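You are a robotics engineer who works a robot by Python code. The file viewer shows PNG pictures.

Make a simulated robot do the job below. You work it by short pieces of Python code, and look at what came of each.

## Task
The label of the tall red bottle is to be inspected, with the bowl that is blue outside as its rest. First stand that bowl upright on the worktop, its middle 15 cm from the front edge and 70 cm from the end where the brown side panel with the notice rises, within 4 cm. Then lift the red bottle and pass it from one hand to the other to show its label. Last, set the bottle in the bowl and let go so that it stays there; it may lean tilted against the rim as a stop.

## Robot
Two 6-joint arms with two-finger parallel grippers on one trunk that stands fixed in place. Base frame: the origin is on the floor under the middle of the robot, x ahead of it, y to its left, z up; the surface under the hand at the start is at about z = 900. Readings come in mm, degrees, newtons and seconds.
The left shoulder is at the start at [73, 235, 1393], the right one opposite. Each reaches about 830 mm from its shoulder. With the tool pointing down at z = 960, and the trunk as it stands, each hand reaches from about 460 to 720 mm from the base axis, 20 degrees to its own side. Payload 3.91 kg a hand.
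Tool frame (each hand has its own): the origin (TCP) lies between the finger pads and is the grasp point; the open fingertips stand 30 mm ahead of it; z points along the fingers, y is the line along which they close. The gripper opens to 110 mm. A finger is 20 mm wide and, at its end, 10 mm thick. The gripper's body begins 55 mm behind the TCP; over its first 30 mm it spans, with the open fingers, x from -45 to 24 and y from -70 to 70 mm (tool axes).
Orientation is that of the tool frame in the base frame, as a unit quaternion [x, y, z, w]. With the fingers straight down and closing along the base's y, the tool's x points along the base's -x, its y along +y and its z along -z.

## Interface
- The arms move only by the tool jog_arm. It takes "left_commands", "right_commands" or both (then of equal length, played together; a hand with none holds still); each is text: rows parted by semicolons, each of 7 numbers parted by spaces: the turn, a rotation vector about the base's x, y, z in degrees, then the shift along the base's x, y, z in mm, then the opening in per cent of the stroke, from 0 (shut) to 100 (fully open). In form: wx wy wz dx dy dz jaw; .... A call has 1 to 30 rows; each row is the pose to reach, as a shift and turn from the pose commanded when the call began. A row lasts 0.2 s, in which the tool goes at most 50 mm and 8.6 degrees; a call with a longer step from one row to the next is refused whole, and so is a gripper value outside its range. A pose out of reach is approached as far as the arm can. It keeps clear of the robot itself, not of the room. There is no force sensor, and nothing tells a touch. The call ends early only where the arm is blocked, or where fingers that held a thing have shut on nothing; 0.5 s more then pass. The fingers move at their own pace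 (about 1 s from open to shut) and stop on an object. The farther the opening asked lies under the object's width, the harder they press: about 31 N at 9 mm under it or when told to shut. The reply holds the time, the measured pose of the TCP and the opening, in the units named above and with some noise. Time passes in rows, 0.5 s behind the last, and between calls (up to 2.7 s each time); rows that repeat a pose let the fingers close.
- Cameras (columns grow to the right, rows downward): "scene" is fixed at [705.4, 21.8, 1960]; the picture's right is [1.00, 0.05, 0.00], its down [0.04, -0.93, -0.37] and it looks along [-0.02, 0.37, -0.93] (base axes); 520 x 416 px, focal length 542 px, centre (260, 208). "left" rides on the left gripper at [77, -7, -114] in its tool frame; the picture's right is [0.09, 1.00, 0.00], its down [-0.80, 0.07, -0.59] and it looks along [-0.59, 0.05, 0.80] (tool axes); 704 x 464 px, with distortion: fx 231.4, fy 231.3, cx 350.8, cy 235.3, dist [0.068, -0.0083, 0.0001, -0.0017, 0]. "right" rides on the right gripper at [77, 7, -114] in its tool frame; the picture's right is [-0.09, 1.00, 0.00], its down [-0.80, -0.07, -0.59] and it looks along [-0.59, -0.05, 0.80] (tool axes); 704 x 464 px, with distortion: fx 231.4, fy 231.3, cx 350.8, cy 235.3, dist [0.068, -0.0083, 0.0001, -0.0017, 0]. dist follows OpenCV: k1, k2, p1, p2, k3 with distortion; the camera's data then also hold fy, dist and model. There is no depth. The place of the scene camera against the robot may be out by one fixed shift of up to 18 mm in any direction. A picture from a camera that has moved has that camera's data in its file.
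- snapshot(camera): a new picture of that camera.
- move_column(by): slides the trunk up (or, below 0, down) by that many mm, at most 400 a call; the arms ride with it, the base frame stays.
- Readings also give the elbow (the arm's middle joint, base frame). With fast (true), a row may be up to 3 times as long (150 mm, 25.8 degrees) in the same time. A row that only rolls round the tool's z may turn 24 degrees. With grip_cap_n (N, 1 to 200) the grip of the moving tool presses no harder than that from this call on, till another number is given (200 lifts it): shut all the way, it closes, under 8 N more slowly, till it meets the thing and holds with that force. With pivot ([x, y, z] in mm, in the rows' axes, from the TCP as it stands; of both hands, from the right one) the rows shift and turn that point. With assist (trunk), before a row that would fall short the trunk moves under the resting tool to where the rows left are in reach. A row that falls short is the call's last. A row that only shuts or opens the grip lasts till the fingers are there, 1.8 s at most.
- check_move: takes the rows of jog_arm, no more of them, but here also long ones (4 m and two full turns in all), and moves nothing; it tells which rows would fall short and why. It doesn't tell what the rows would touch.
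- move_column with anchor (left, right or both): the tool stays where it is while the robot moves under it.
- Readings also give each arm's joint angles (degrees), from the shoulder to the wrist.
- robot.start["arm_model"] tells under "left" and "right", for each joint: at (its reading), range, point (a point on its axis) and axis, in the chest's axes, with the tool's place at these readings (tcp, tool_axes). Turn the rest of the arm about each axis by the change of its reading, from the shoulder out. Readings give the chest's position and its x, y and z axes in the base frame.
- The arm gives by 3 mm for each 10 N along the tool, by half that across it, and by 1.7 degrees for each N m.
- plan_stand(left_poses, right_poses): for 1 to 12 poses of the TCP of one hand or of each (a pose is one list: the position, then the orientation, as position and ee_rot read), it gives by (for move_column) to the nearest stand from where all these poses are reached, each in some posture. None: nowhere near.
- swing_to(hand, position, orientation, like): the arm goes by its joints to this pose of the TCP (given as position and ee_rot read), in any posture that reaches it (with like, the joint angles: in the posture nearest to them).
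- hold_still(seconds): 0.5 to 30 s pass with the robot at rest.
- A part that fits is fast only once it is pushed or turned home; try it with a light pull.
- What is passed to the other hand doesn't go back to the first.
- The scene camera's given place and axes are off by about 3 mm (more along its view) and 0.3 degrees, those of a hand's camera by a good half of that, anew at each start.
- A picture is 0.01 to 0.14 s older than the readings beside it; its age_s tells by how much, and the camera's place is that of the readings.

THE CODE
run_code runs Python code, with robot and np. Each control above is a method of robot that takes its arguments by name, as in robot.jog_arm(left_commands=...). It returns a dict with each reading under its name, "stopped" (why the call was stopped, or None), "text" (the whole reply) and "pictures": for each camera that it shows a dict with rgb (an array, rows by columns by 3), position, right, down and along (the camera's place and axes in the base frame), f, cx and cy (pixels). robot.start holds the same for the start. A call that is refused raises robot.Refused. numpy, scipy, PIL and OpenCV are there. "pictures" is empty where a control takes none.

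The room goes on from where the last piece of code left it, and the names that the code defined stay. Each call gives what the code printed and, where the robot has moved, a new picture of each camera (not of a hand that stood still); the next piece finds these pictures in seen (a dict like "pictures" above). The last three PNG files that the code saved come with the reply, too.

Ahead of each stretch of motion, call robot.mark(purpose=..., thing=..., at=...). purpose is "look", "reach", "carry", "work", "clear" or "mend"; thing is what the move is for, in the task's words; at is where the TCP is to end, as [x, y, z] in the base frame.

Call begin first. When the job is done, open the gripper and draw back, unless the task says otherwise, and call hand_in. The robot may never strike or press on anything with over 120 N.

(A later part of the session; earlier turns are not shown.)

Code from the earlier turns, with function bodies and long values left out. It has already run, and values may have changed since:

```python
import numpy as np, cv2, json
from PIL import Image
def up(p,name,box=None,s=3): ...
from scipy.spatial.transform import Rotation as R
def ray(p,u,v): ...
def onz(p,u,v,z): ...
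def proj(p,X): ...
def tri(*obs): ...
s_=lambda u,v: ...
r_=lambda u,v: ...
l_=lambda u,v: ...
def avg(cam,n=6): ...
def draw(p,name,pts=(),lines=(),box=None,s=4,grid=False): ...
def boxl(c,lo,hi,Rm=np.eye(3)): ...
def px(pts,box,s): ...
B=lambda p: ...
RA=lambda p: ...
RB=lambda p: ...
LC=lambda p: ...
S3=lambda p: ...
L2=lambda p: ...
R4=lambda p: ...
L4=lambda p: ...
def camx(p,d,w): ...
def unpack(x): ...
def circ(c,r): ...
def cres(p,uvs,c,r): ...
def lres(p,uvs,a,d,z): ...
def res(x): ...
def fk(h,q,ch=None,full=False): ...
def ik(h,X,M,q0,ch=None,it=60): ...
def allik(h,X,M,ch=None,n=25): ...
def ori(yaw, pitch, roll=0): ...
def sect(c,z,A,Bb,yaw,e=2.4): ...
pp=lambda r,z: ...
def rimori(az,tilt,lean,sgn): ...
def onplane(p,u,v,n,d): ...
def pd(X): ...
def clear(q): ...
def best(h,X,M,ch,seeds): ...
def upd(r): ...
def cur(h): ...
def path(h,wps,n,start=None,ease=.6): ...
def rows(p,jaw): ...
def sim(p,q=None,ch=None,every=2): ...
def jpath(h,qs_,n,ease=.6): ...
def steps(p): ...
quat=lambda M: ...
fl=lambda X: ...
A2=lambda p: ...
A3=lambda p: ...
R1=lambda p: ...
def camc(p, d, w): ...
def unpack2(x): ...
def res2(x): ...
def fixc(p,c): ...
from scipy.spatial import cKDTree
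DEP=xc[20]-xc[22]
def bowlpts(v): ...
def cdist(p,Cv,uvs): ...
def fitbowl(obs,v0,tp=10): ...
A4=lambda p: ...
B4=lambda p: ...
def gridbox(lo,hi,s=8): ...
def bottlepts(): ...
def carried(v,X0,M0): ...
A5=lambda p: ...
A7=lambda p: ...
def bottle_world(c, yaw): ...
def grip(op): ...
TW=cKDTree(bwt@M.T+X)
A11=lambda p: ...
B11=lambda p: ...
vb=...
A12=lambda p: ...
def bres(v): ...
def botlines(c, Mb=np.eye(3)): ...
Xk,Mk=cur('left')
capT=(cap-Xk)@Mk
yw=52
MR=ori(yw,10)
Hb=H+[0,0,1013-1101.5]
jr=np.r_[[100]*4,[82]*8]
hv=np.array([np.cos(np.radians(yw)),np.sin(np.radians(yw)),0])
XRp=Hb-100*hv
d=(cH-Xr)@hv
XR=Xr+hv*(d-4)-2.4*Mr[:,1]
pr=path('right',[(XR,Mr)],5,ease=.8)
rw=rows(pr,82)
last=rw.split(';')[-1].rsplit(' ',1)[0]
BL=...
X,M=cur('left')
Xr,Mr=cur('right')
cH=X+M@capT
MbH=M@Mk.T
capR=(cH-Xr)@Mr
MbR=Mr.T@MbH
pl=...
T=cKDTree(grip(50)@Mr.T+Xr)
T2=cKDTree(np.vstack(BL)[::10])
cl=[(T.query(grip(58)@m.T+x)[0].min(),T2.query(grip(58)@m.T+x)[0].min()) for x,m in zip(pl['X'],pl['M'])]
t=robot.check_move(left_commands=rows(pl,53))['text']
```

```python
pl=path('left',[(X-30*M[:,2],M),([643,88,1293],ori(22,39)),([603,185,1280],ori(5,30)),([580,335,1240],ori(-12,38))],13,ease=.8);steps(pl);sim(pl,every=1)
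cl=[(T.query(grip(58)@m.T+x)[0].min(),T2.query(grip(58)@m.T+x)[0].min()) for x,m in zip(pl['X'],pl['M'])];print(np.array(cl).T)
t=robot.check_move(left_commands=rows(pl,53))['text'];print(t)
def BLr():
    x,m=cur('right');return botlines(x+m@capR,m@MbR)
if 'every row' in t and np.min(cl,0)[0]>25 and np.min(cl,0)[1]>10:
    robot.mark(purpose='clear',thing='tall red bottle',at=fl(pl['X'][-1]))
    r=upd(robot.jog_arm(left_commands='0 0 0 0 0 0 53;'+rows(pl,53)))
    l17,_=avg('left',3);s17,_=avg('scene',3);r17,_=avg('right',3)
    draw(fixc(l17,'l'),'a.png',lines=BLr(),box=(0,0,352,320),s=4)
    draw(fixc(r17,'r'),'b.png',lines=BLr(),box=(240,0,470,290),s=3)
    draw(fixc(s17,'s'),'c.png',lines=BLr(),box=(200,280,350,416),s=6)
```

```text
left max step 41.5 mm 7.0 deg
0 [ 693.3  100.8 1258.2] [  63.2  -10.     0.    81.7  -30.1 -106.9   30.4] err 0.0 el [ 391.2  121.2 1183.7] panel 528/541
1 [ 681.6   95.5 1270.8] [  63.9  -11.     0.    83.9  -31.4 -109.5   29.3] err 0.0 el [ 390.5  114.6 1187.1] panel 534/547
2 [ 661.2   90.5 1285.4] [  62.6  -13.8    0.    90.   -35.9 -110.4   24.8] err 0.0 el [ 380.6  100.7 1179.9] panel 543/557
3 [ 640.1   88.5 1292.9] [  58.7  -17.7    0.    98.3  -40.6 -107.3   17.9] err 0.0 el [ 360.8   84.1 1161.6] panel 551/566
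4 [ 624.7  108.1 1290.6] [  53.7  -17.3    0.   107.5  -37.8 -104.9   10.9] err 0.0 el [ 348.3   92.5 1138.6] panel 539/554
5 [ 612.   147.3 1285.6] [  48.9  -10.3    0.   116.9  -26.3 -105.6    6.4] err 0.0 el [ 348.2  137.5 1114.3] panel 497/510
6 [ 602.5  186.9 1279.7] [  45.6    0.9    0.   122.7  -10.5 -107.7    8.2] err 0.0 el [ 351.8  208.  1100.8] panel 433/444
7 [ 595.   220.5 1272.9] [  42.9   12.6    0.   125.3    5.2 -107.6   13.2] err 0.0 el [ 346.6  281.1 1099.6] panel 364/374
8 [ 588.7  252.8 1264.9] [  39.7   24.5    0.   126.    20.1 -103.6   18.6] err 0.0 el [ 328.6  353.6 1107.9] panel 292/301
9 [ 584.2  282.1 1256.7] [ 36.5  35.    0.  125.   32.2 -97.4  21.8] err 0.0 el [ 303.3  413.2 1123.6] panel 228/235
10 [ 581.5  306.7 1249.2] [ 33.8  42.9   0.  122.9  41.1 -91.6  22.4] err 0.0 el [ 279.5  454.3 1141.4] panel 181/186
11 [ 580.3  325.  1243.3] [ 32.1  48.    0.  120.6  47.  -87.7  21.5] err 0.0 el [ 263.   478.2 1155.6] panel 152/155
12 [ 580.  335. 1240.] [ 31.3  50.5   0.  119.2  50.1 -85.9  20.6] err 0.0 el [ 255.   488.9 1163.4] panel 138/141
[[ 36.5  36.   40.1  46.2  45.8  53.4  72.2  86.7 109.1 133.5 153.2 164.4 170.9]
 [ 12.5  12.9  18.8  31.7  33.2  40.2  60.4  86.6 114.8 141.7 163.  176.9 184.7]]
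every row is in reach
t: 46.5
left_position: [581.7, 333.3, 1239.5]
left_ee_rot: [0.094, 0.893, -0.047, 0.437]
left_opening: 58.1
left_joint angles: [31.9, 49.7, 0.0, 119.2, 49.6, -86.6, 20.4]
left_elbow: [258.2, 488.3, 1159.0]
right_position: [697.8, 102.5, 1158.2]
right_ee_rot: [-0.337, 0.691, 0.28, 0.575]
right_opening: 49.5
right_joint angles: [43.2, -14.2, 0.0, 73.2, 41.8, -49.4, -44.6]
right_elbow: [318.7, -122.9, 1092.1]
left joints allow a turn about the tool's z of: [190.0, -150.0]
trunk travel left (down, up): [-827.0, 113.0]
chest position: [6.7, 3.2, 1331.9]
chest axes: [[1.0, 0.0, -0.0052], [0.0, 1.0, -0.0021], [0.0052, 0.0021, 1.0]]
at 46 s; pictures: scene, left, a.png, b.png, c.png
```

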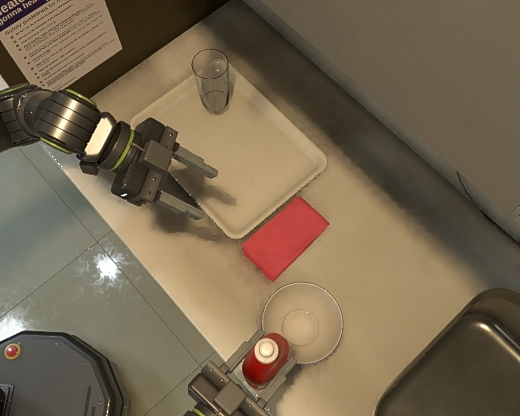

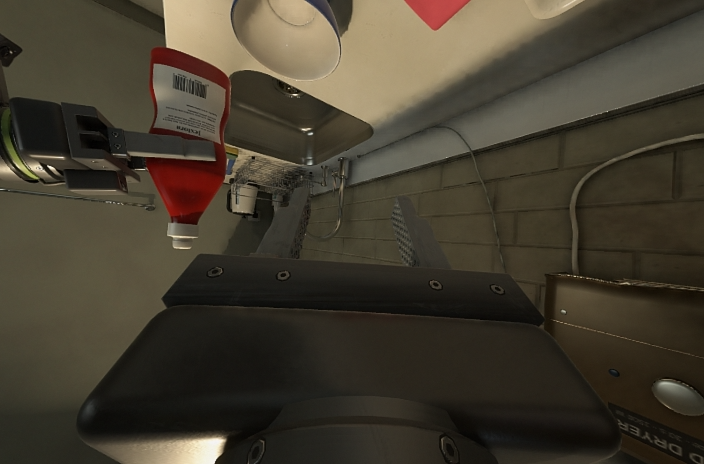

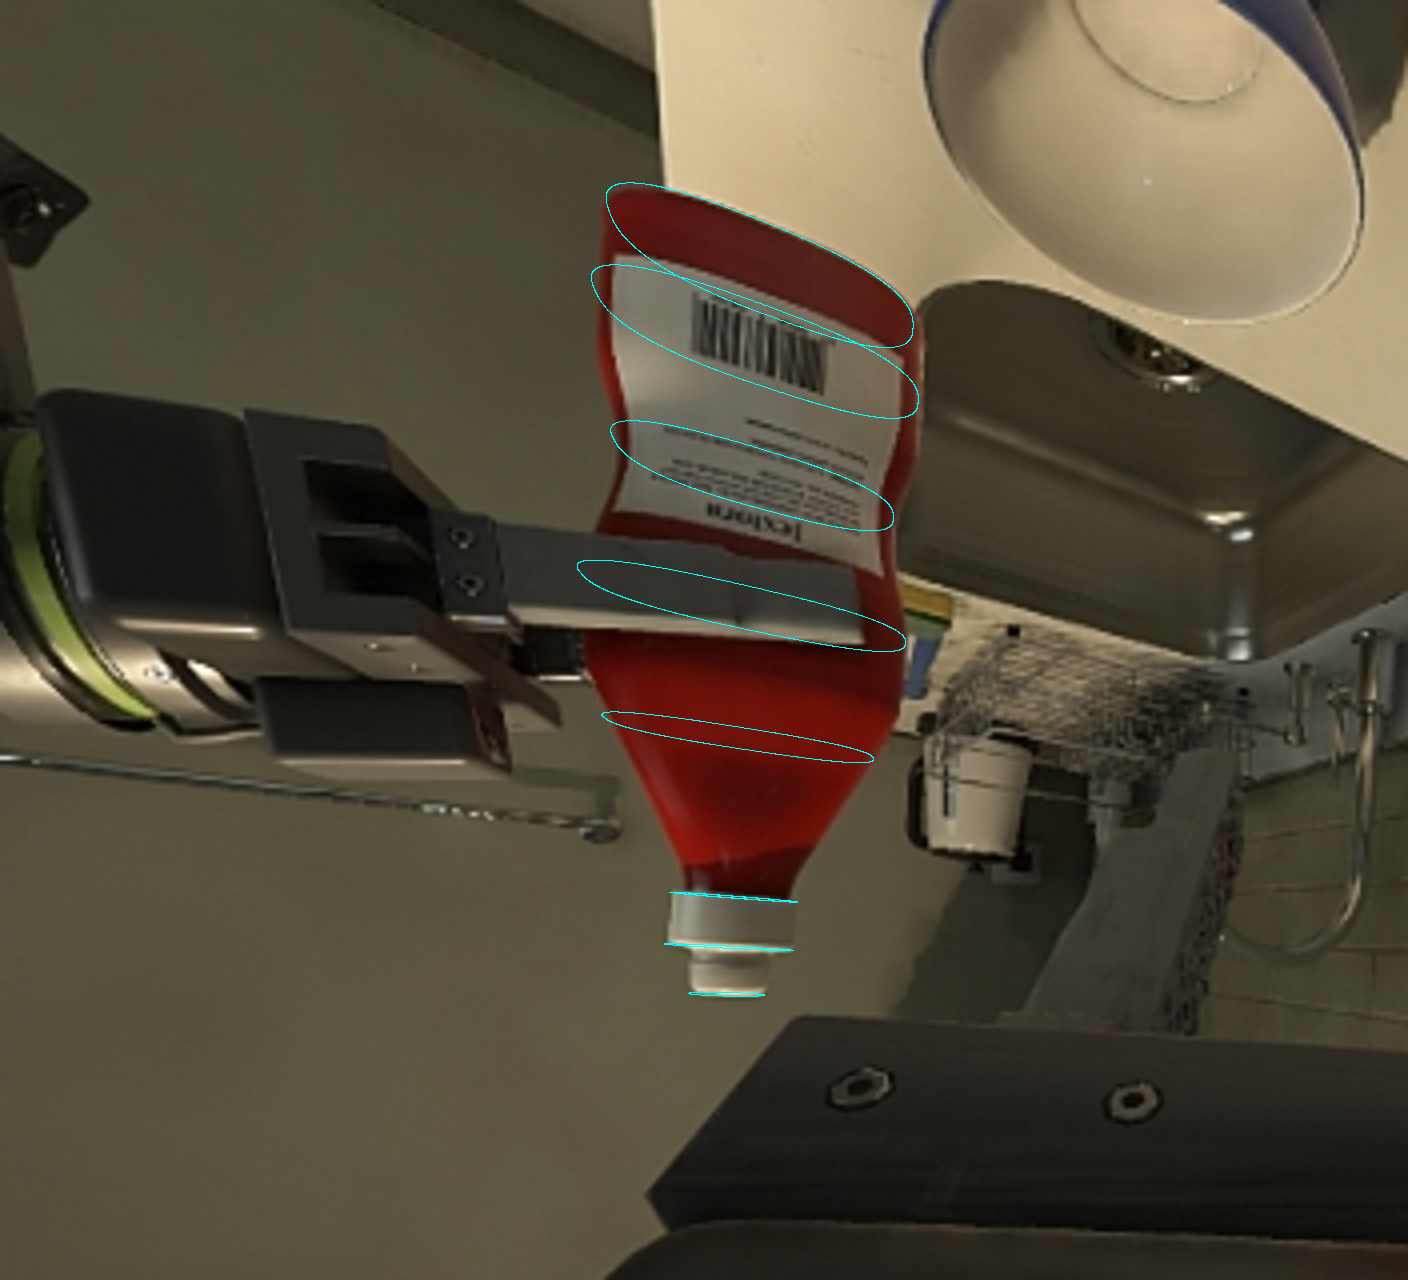

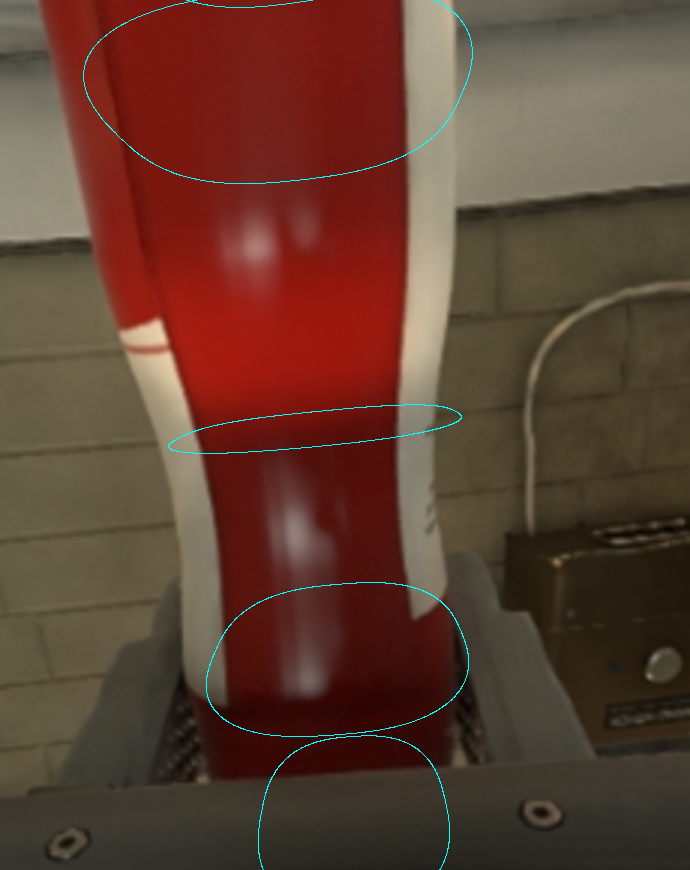

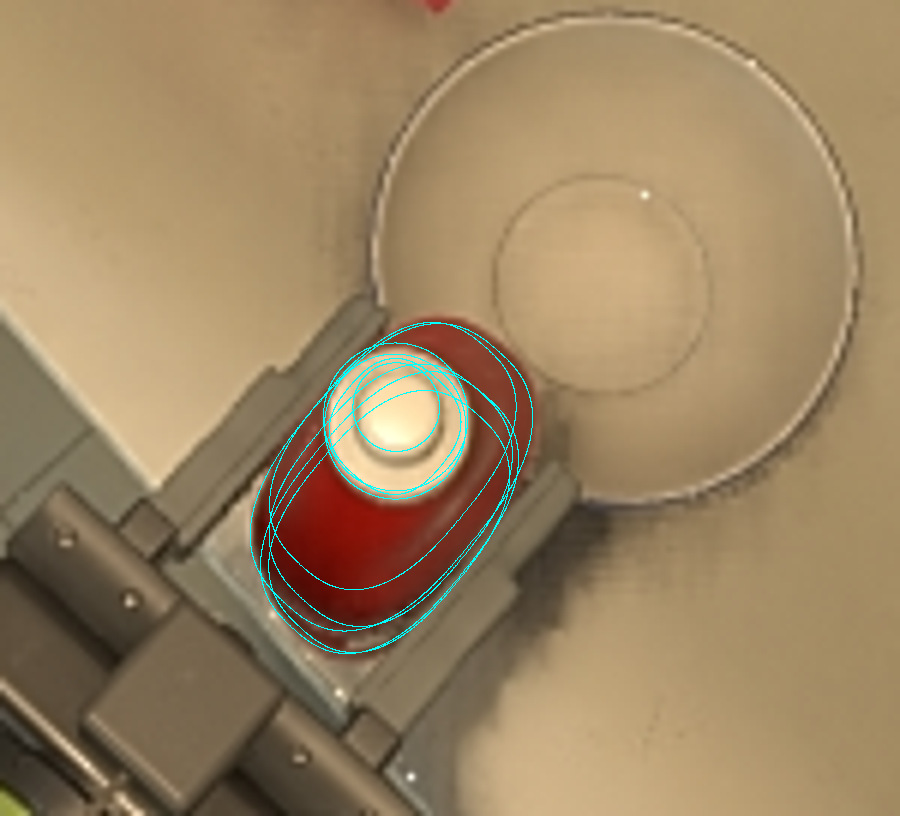

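```python
Xr,Mr=cur('right');Mb=Mr@MbR;print('axis',Mb[:,2]*100)
capR2=capR+Mr.T@(hv*1.0)+[0,-1.3,0]
baseR=capR2+MbR@np.array([0,0,901.5-1101.5]);print('base in tool',baseR)
Mfin=R.from_euler('z',-1,degrees=True).as_matrix()@MbR.T
Xfin=np.r_[vb[:2],vb[2]-DEP]-Mfin@baseR;print(Xfin,Mfin[:,2]*100)
pr=path('right',[(Xfin+[0,0,138],Mfin)],7,ease=.9);steps(pr);sim(pr,every=7)
t=robot.check_move(right_commands=rows(pr,0))['text'];print(t)
if 'every row' in t:
    robot.mark(purpose='carry',thing='tall red bottle',at=fl(Xfin))
    r=upd(robot.jog_arm(right_commands=rows(pr,0)))
    assert r['stopped'] is None and np.linalg.norm(cur('right')[0]-pr['X'][-1])<6
    r=upd(robot.move_column(by=-118))
    capR=capR2
    l18,_=avg('left',3);s18,_=avg('scene',3);r18,_=avg('right',3);LL=BLr()+list(bowlpts(vb))
    draw(fixc(l18,'l'),'a.png',lines=LL,box=(130,0,400,280),s=4)
    draw(fixc(r18,'r'),'b.png',lines=LL,box=(0,0,704,290),s=2)
    draw(fixc(s18,'s'),'c.png',lines=LL,box=(230,260,360,390),s=7)
```

```text
axis [  0.    0.7 100. ]
base in tool [106.3  -0.9  23.3]
[ 761.2  193.3 1019.1] [ 69.7  69.5 -17.7]
right max step 22.8 mm 1.5 deg
6 [ 761.2  193.3 1157.1] [ 63.1 -18.1   0.   36.3  44.6 -22.6 -46.6] err 0.0 el [ 369.   -79.9 1181.9] 
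every row is in reach
t: 48.6
left_position: [581.7, 333.6, 1239.3]
left_ee_rot: [0.094, 0.893, -0.047, 0.437]
left_opening: 58.1
left_joint angles: [31.9, 49.7, 0.0, 119.3, 49.6, -86.7, 20.5]
left_elbow: [258.2, 488.3, 1159.0]
right_position: [763.6, 193.4, 1156.0]
right_ee_rot: [-0.292, 0.707, 0.245, 0.596]
right_opening: 49.5
right_joint angles: [63.2, -18.1, 0.0, 35.7, 45.8, -22.1, -48.0]
right_elbow: [370.3, -80.4, 1183.0]
right joints allow a turn about the tool's z of: [220.0, -120.0]
trunk travel left (down, up): [-827.0, 113.0]
chest position: [6.5, 3.3, 1332.7]
chest axes: [[1.0, 0.0, -0.0055], [0.0, 1.0, -0.0026], [0.0055, 0.0026, 1.0]]
t: 50.6
left_position: [578.7, 334.9, 1122.6]
left_ee_rot: [0.094, 0.893, -0.046, 0.437]
left_opening: 58.1
left_joint angles: [32.2, 49.7, 0.0, 119.2, 49.7, -87.0, 20.5]
left_elbow: [255.1, 489.6, 1040.0]
right_position: [762.9, 193.4, 1039.4]
right_ee_rot: [-0.292, 0.706, 0.244, 0.597]
right_opening: 49.5
right_joint angles: [63.4, -18.0, 0.0, 35.6, 45.8, -22.1, -47.9]
right_elbow: [369.3, -78.4, 1066.9]
trunk travel left (down, up): [-709.0, 231.0]
chest position: [6.3, 3.2, 1212.9]
chest axes: [[1.0, 0.0, -0.0053], [0.0, 1.0, -0.0025], [0.0053, 0.0025, 1.0]]
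at 51 s; pictures: scene, right, left, a.png, b.png, c.png
```

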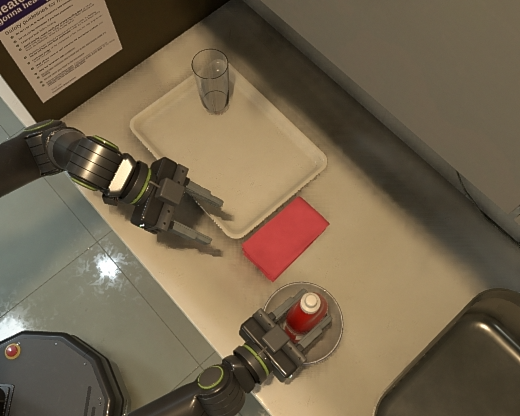

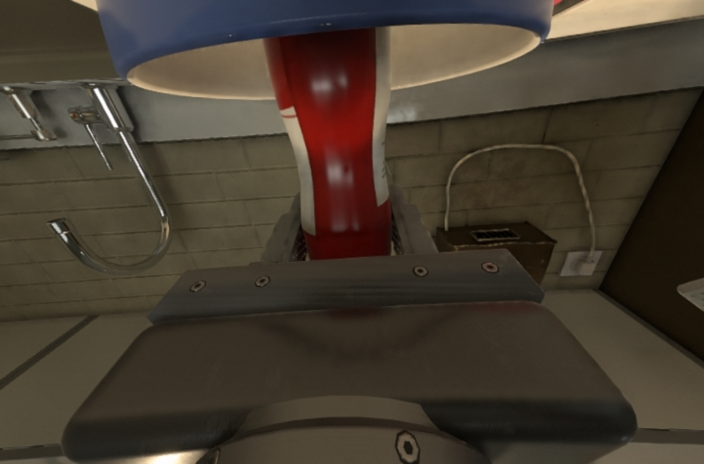

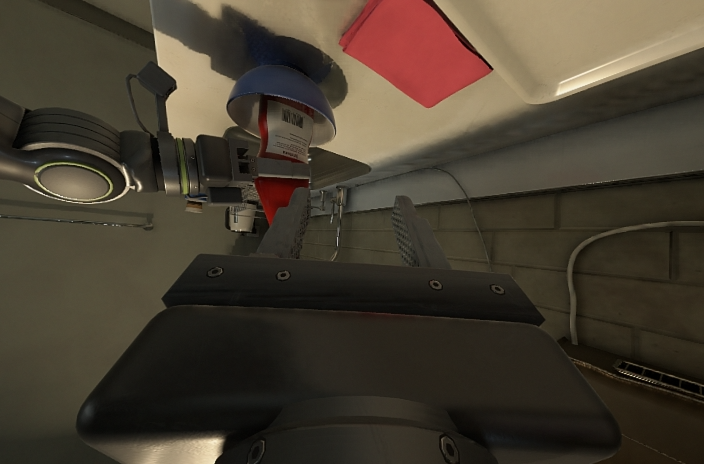

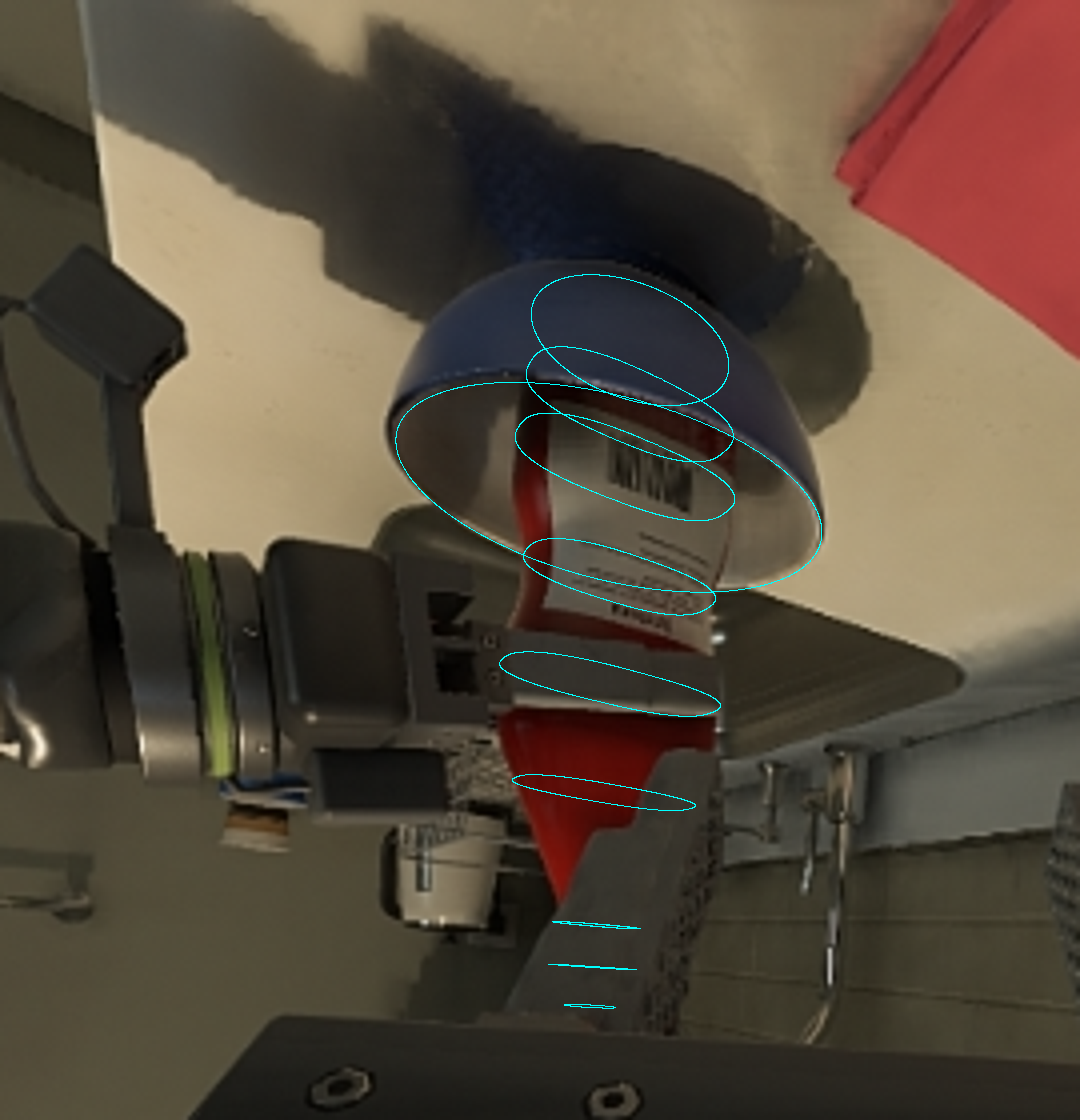

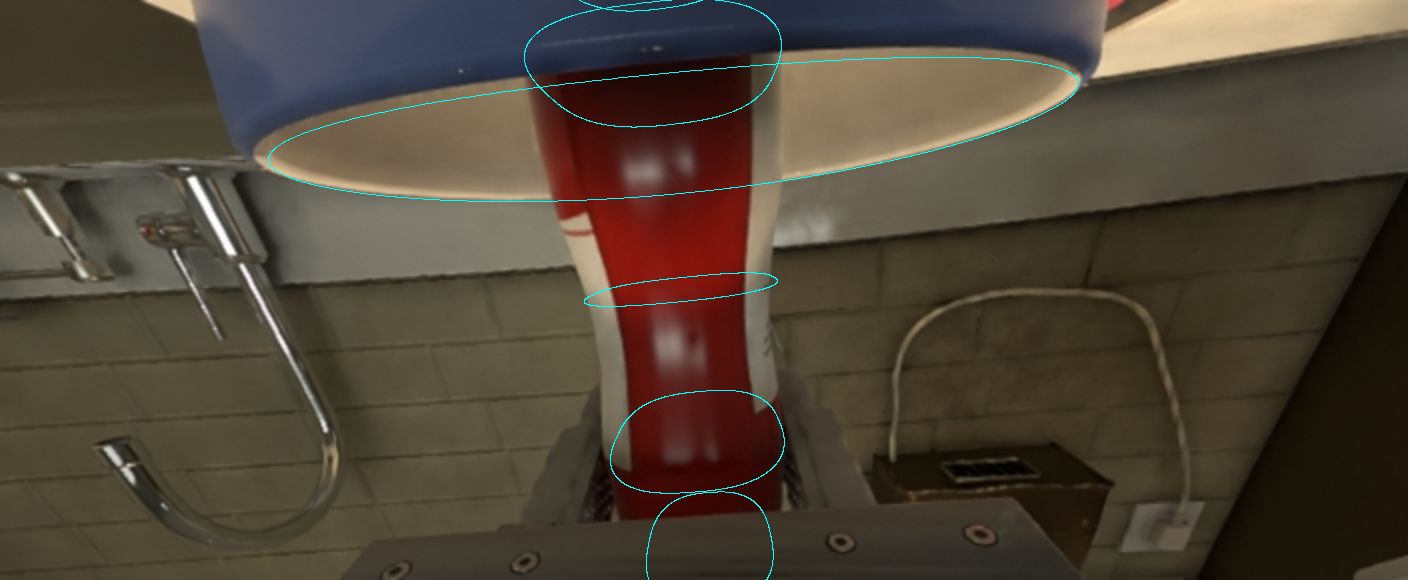

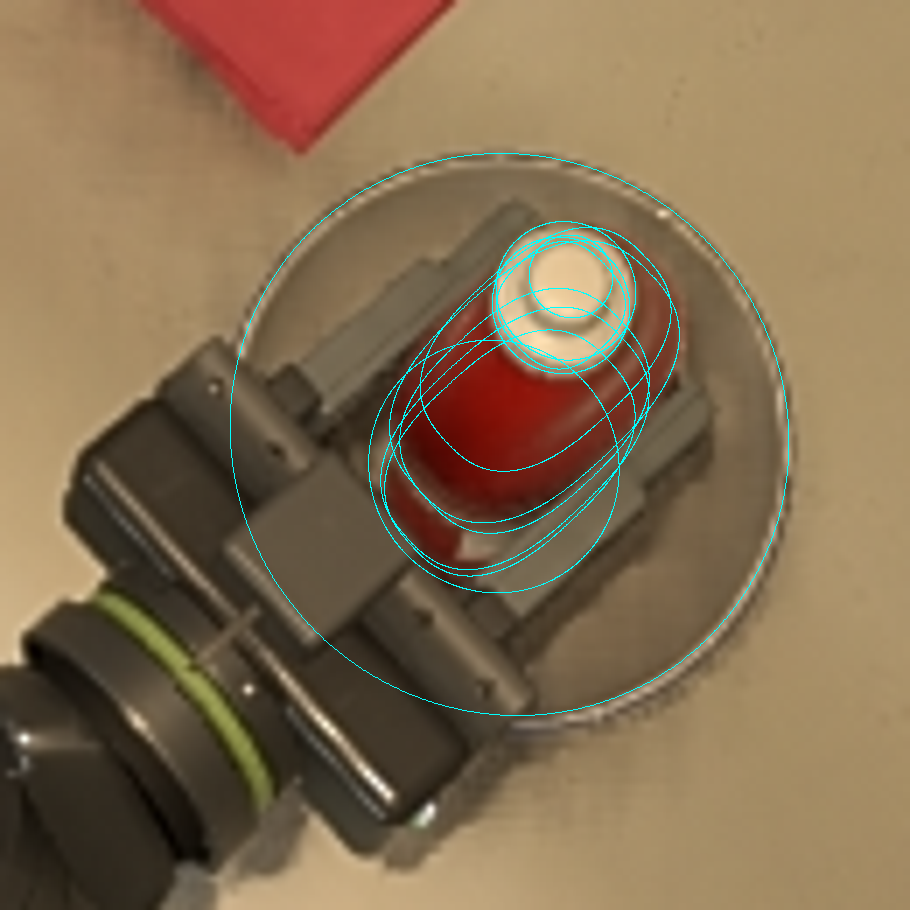

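```python
Xr,Mr=cur('right')
pr=path('right',[(Xr+[-1.2,-0.3,-20],Mr)],5,ease=1)
r=upd(robot.jog_arm(right_commands=rows(pr,0)))
l19,_=avg('left',3);s19,_=avg('scene',3);r19,_=avg('right',3);LL=BLr()+list(bowlpts(vb))
def pair(a,b,box,s,name):
    x0,y0,x1,y1=box;im=np.hstack([a['rgb'][y0:y1,x0:x1],b['rgb'][y0:y1,x0:x1]]);Image.fromarray(im).resize((im.shape[1]*s,im.shape[0]*s),Image.BICUBIC).save(name)
pair(l18,l19,(190,40,350,240),4,'a.png');pair(r18,r19,(240,0,450,280),3,'b.png');pair(s18,s19,(240,270,350,385),6,'c.png')
```

```text
t: 51.8
left_position: [578.0, 334.4, 1124.4]
left_ee_rot: [0.095, 0.893, -0.047, 0.437]
left_opening: 58.1
left_joint angles: [32.1, 49.7, 0.0, 119.1, 49.7, -86.8, 20.4]
left_elbow: [255.1, 489.6, 1040.0]
right_position: [760.6, 193.1, 1020.8]
right_ee_rot: [-0.292, 0.707, 0.245, 0.596]
right_opening: 49.5
right_joint angles: [63.1, -18.0, 0.0, 32.3, 52.4, -20.0, -55.2]
right_elbow: [366.8, -79.1, 1066.3]
right joints allow a turn about the tool's z of: [230.0, -110.0]
trunk travel left (down, up): [-709.0, 231.0]
chest position: [4.5, 2.5, 1213.3]
chest axes: [[1.0, -0.0001, -0.0043], [0.0001, 1.0, -0.002], [0.0043, 0.002, 1.0]]
at 52 s; pictures: scene, right, a.png, b.png, c.png
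```

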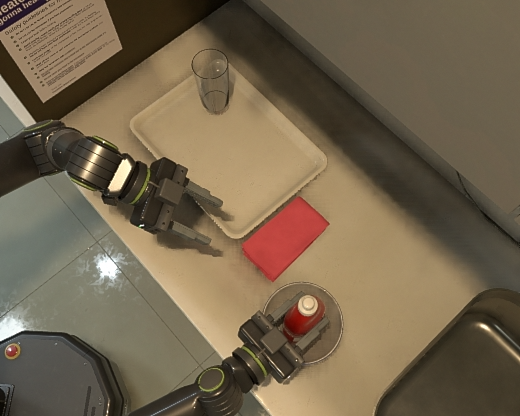

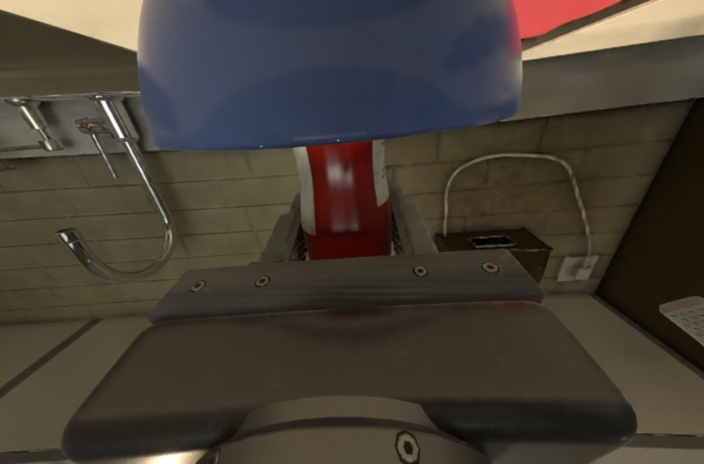

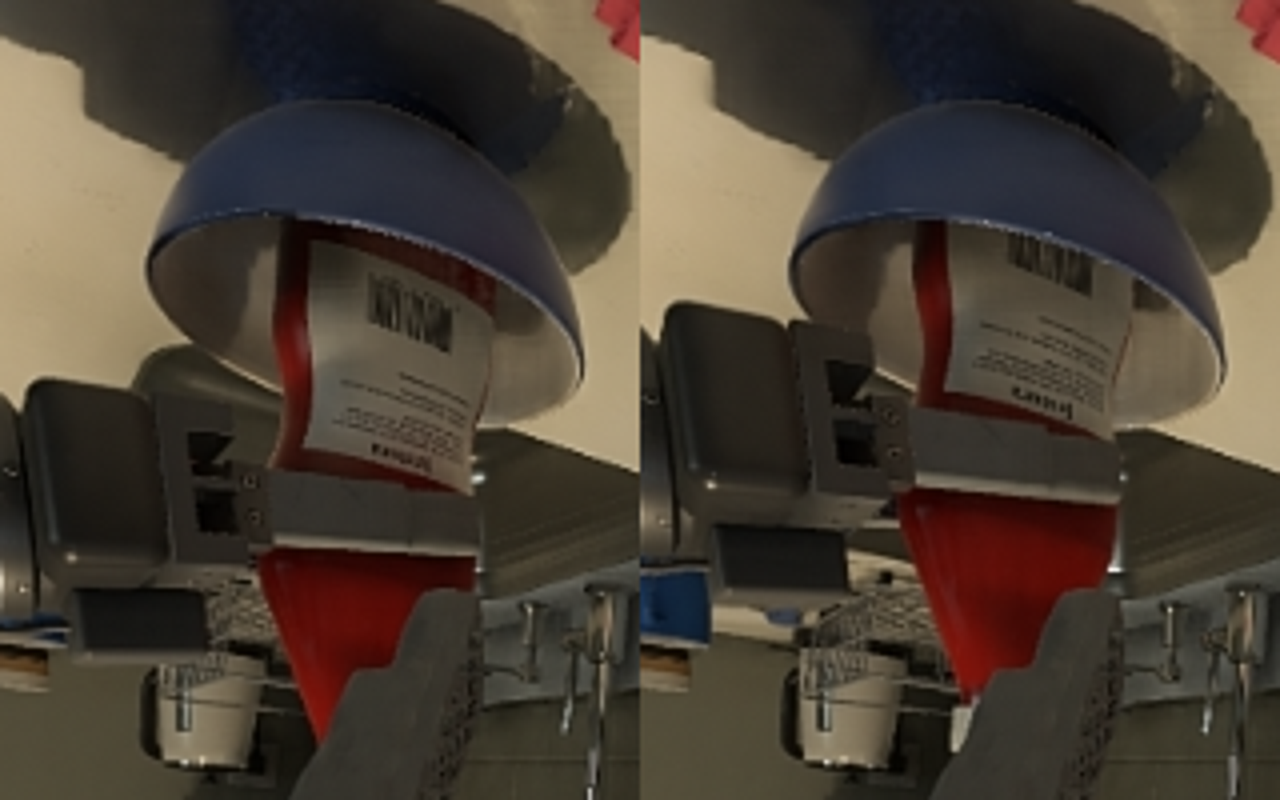

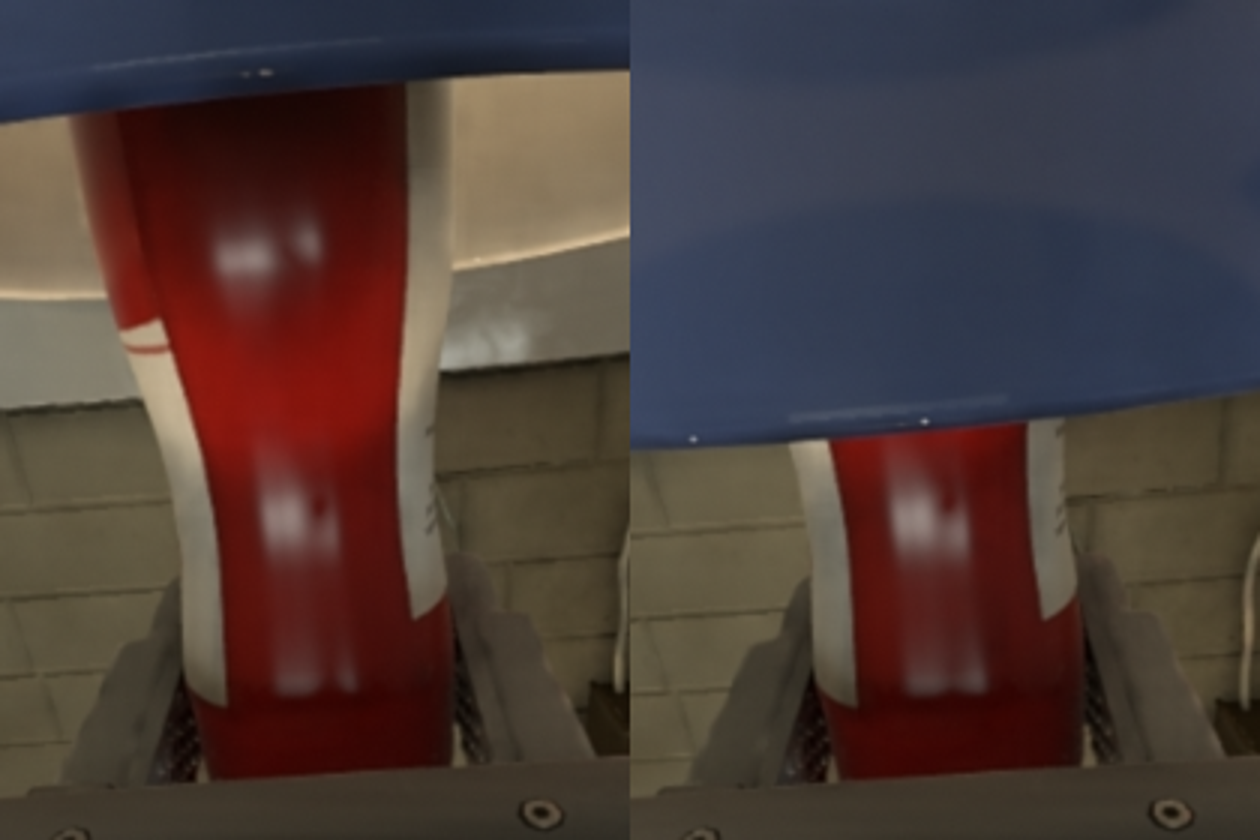

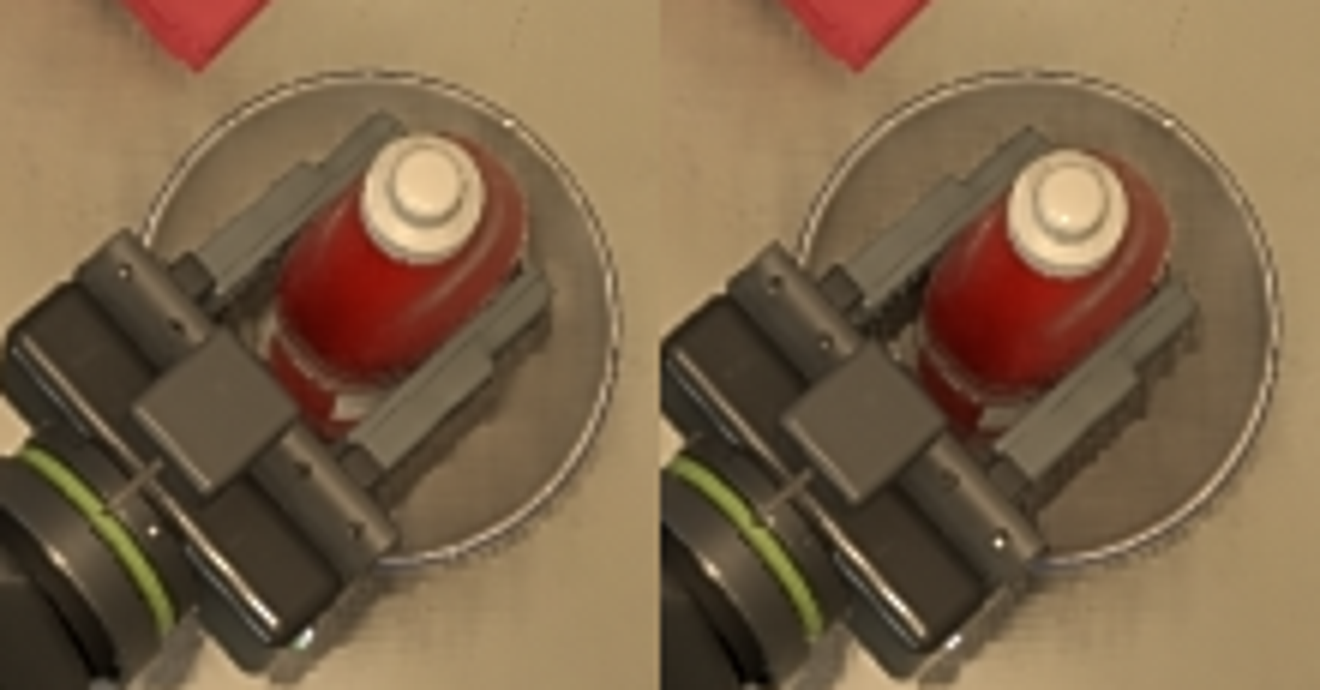

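```python
Xr,Mr=cur('right');hv=Mr[:,2]*[1,1,0];hv/=np.linalg.norm(hv)
Xout=np.array([600,0,1070.])
robot.mark(purpose='clear',thing='tall red bottle',at=fl(Xout))
r=upd(robot.jog_arm(right_commands='0 0 0 0 0 0 49;0 0 0 0 0 0 55'))
l20,_=avg('left',3);s20,_=avg('scene',3);r20,_=avg('right',3)
pair(l19,l20,(190,40,350,240),4,'a.png');pair(r19,r20,(240,100,450,280),3,'b.png');pair(s19,s20,(240,270,350,385),6,'c.png')
pr=path('right',[(Xr-45*hv+[0,0,6],Mr),(Xr-90*hv+[3,-3,16],Mr),(Xout,ori(50,14))],11,ease=.9);steps(pr);sim(pr,every=1)
jr=np.r_[75,[100]*10]
print(robot.check_move(right_commands=rows(pr,jr))['text'])
```

```text
t: 53.1
left_position: [579.9, 333.9, 1124.8]
left_ee_rot: [0.094, 0.893, -0.047, 0.437]
left_opening: 58.1
left_joint angles: [32.2, 49.6, 0.0, 119.0, 49.7, -86.8, 20.3]
left_elbow: [257.4, 488.5, 1042.0]
right_position: [761.3, 193.4, 1019.1]
right_ee_rot: [-0.289, 0.707, 0.246, 0.597]
right_opening: 60.4
right_joint angles: [63.4, -18.0, 0.0, 31.6, 54.1, -19.6, -56.5]
right_elbow: [370.0, -80.8, 1068.1]
right joints allow a turn about the tool's z of: [230.0, -110.0]
trunk travel left (down, up): [-709.0, 231.0]
chest position: [6.1, 2.0, 1212.7]
chest axes: [[1.0, 0.0, -0.0047], [0.0, 1.0, -0.0024], [0.0047, 0.0024, 1.0]]
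right max step 33.8 mm 1.5 deg
0 [ 755.6  188.3 1020.2] [ 60.4 -18.3   0.   37.2  47.4 -22.1 -51. ] err 0.0 el [ 362.   -83.5 1050. ] 
1 [ 743.3  176.6 1023. ] [ 55.3 -18.7   0.   46.8  39.4 -27.2 -44.9] err 0.0 el [ 347.4  -86.9 1026.6] 
2 [ 726.7  159.3 1027.4] [ 49.8 -19.3   0.   57.4  33.9 -33.3 -41.3] err 0.0 el [ 329.3  -90.2 1002.7] 
3 [ 708.1  137.1 1033.8] [ 44.6 -19.5   0.   67.8  30.8 -39.7 -39.3] err 0.0 el [311.  -94.2 981.9] 
4 [ 688.   112.2 1040.8] [ 40.  -19.4   0.   77.4  29.3 -46.1 -38.2] err 0.0 el [293.9 -99.1 964.4] 
5 [ 667.2   86.4 1047.8] [ 36.2 -18.7   0.   86.1  29.2 -52.6 -37.3] err 0.0 el [ 280.3 -106.5  950.3] 
6 [ 647.3   61.3 1054.5] [ 33.5 -17.1   0.   93.5  30.2 -59.  -36.2] err 0.0 el [ 271.5 -117.4  939.3] 
7 [ 629.4   38.4 1060.4] [ 31.7 -15.    0.   99.5  32.  -64.6 -34.6] err 0.0 el [ 267.1 -131.3  930.9] 
8 [ 614.7   19.4 1065.2] [ 30.7 -12.5   0.  104.   34.1 -68.9 -32.9] err 0.0 el [ 265.7 -146.4  925. ] 
9 [ 604.6    6.1 1068.5] [ 30.1 -10.4   0.  106.9  35.9 -71.8 -31.4] err 0.0 el [ 265.9 -159.1  921.4] 
10 [ 600.   -0. 1070.] [ 29.9  -9.4   0.  108.2  36.9 -73.  -30.7] err 0.0 el [ 266.2 -165.4  920. ] 
right hand would fall short: row 4, 5, 6, 7, 8, 9, 10, 11 (row 4: the arm would meet the robot's body; short by 23.0 mm and 0.0 degrees; another posture of the arm reaches the last pose; with assist the robot looks for a place from which the rows are in reach)
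at 53 s; pictures: scene, right, a.png, b.png, c.png
```

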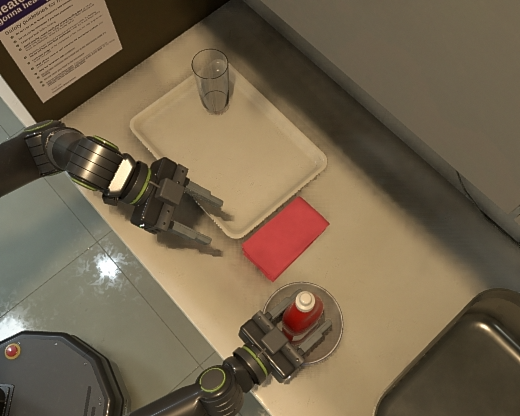

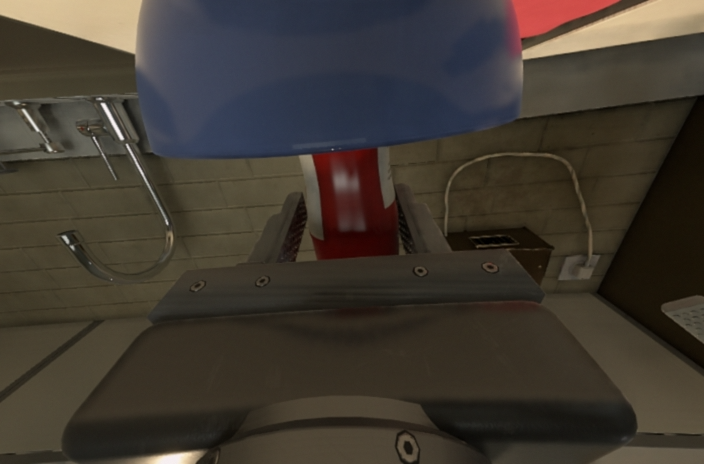

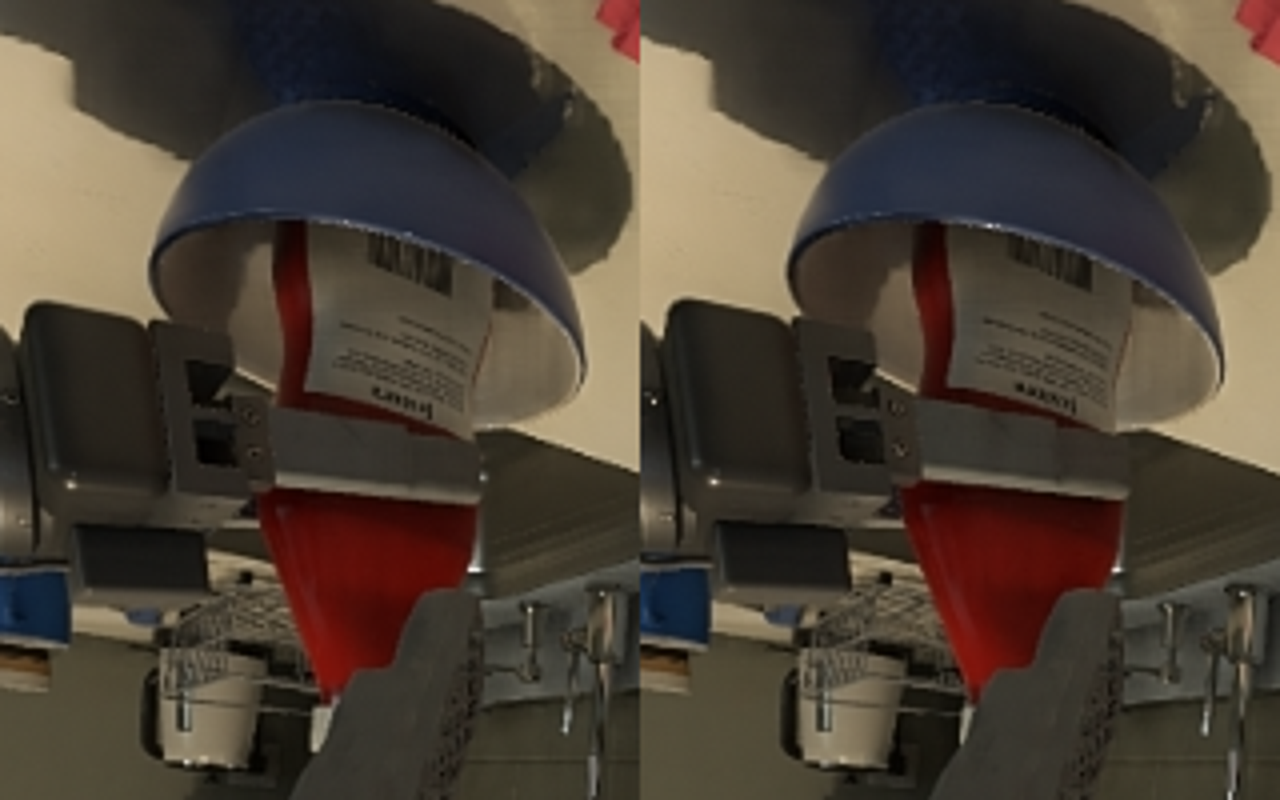

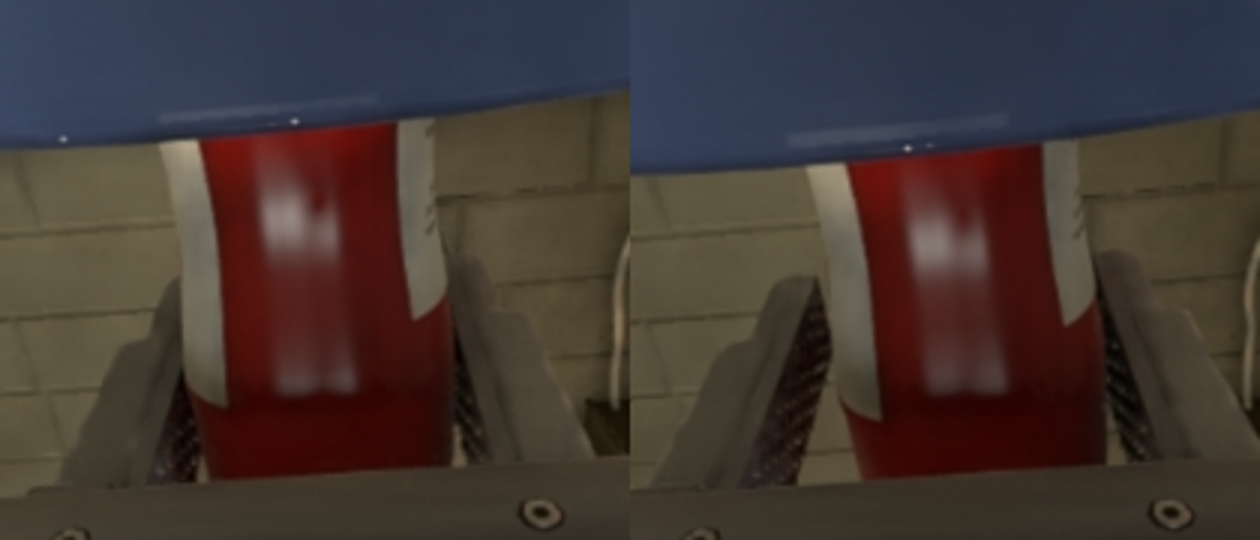

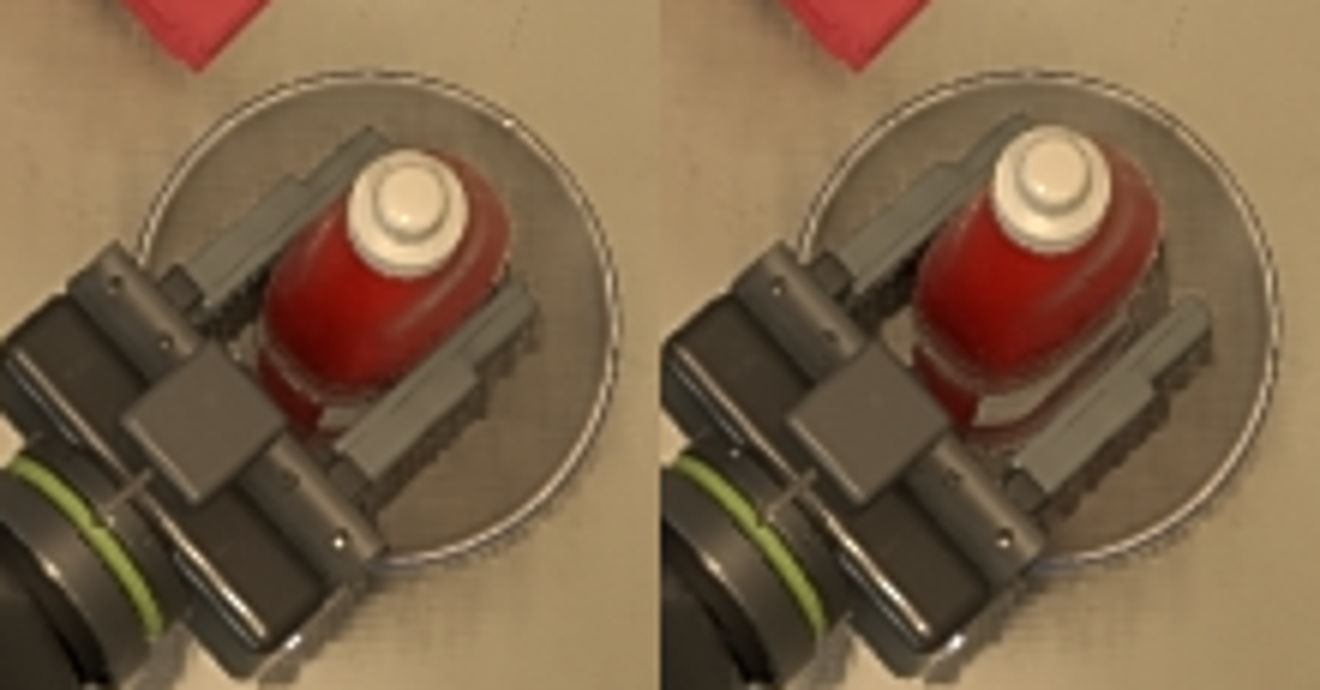

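```python
r=upd(robot.jog_arm(right_commands='0 0 0 0 0 0 60;0 0 0 0 0 0 66;0 0 0 0 0 0 72'))
l21,_=avg('left',3);s21,_=avg('scene',3);r21,_=avg('right',3)
pair(r20,r21,(240,100,450,280),3,'b.png');pair(s20,s21,(240,270,350,385),6,'c.png')
```

```text
t: 54.0
left_position: [579.8, 333.9, 1124.8]
left_ee_rot: [0.094, 0.893, -0.047, 0.437]
left_opening: 58.1
left_joint angles: [32.1, 49.7, 0.0, 119.1, 49.7, -86.8, 20.4]
left_elbow: [257.4, 488.5, 1042.0]
right_position: [760.4, 192.8, 1019.4]
right_ee_rot: [-0.29, 0.708, 0.246, 0.596]
right_opening: 79.3
right_joint angles: [63.0, -18.0, 0.0, 32.4, 52.6, -20.0, -55.1]
right_elbow: [369.9, -81.2, 1062.6]
right joints allow a turn about the tool's z of: [230.0, -110.0]
trunk travel left (down, up): [-709.0, 231.0]
chest position: [6.0, 1.9, 1212.7]
chest axes: [[1.0, 0.0, -0.0047], [0.0, 1.0, -0.0023], [0.0047, 0.0023, 1.0]]
at 54 s; pictures: scene, right, b.png, c.png
```

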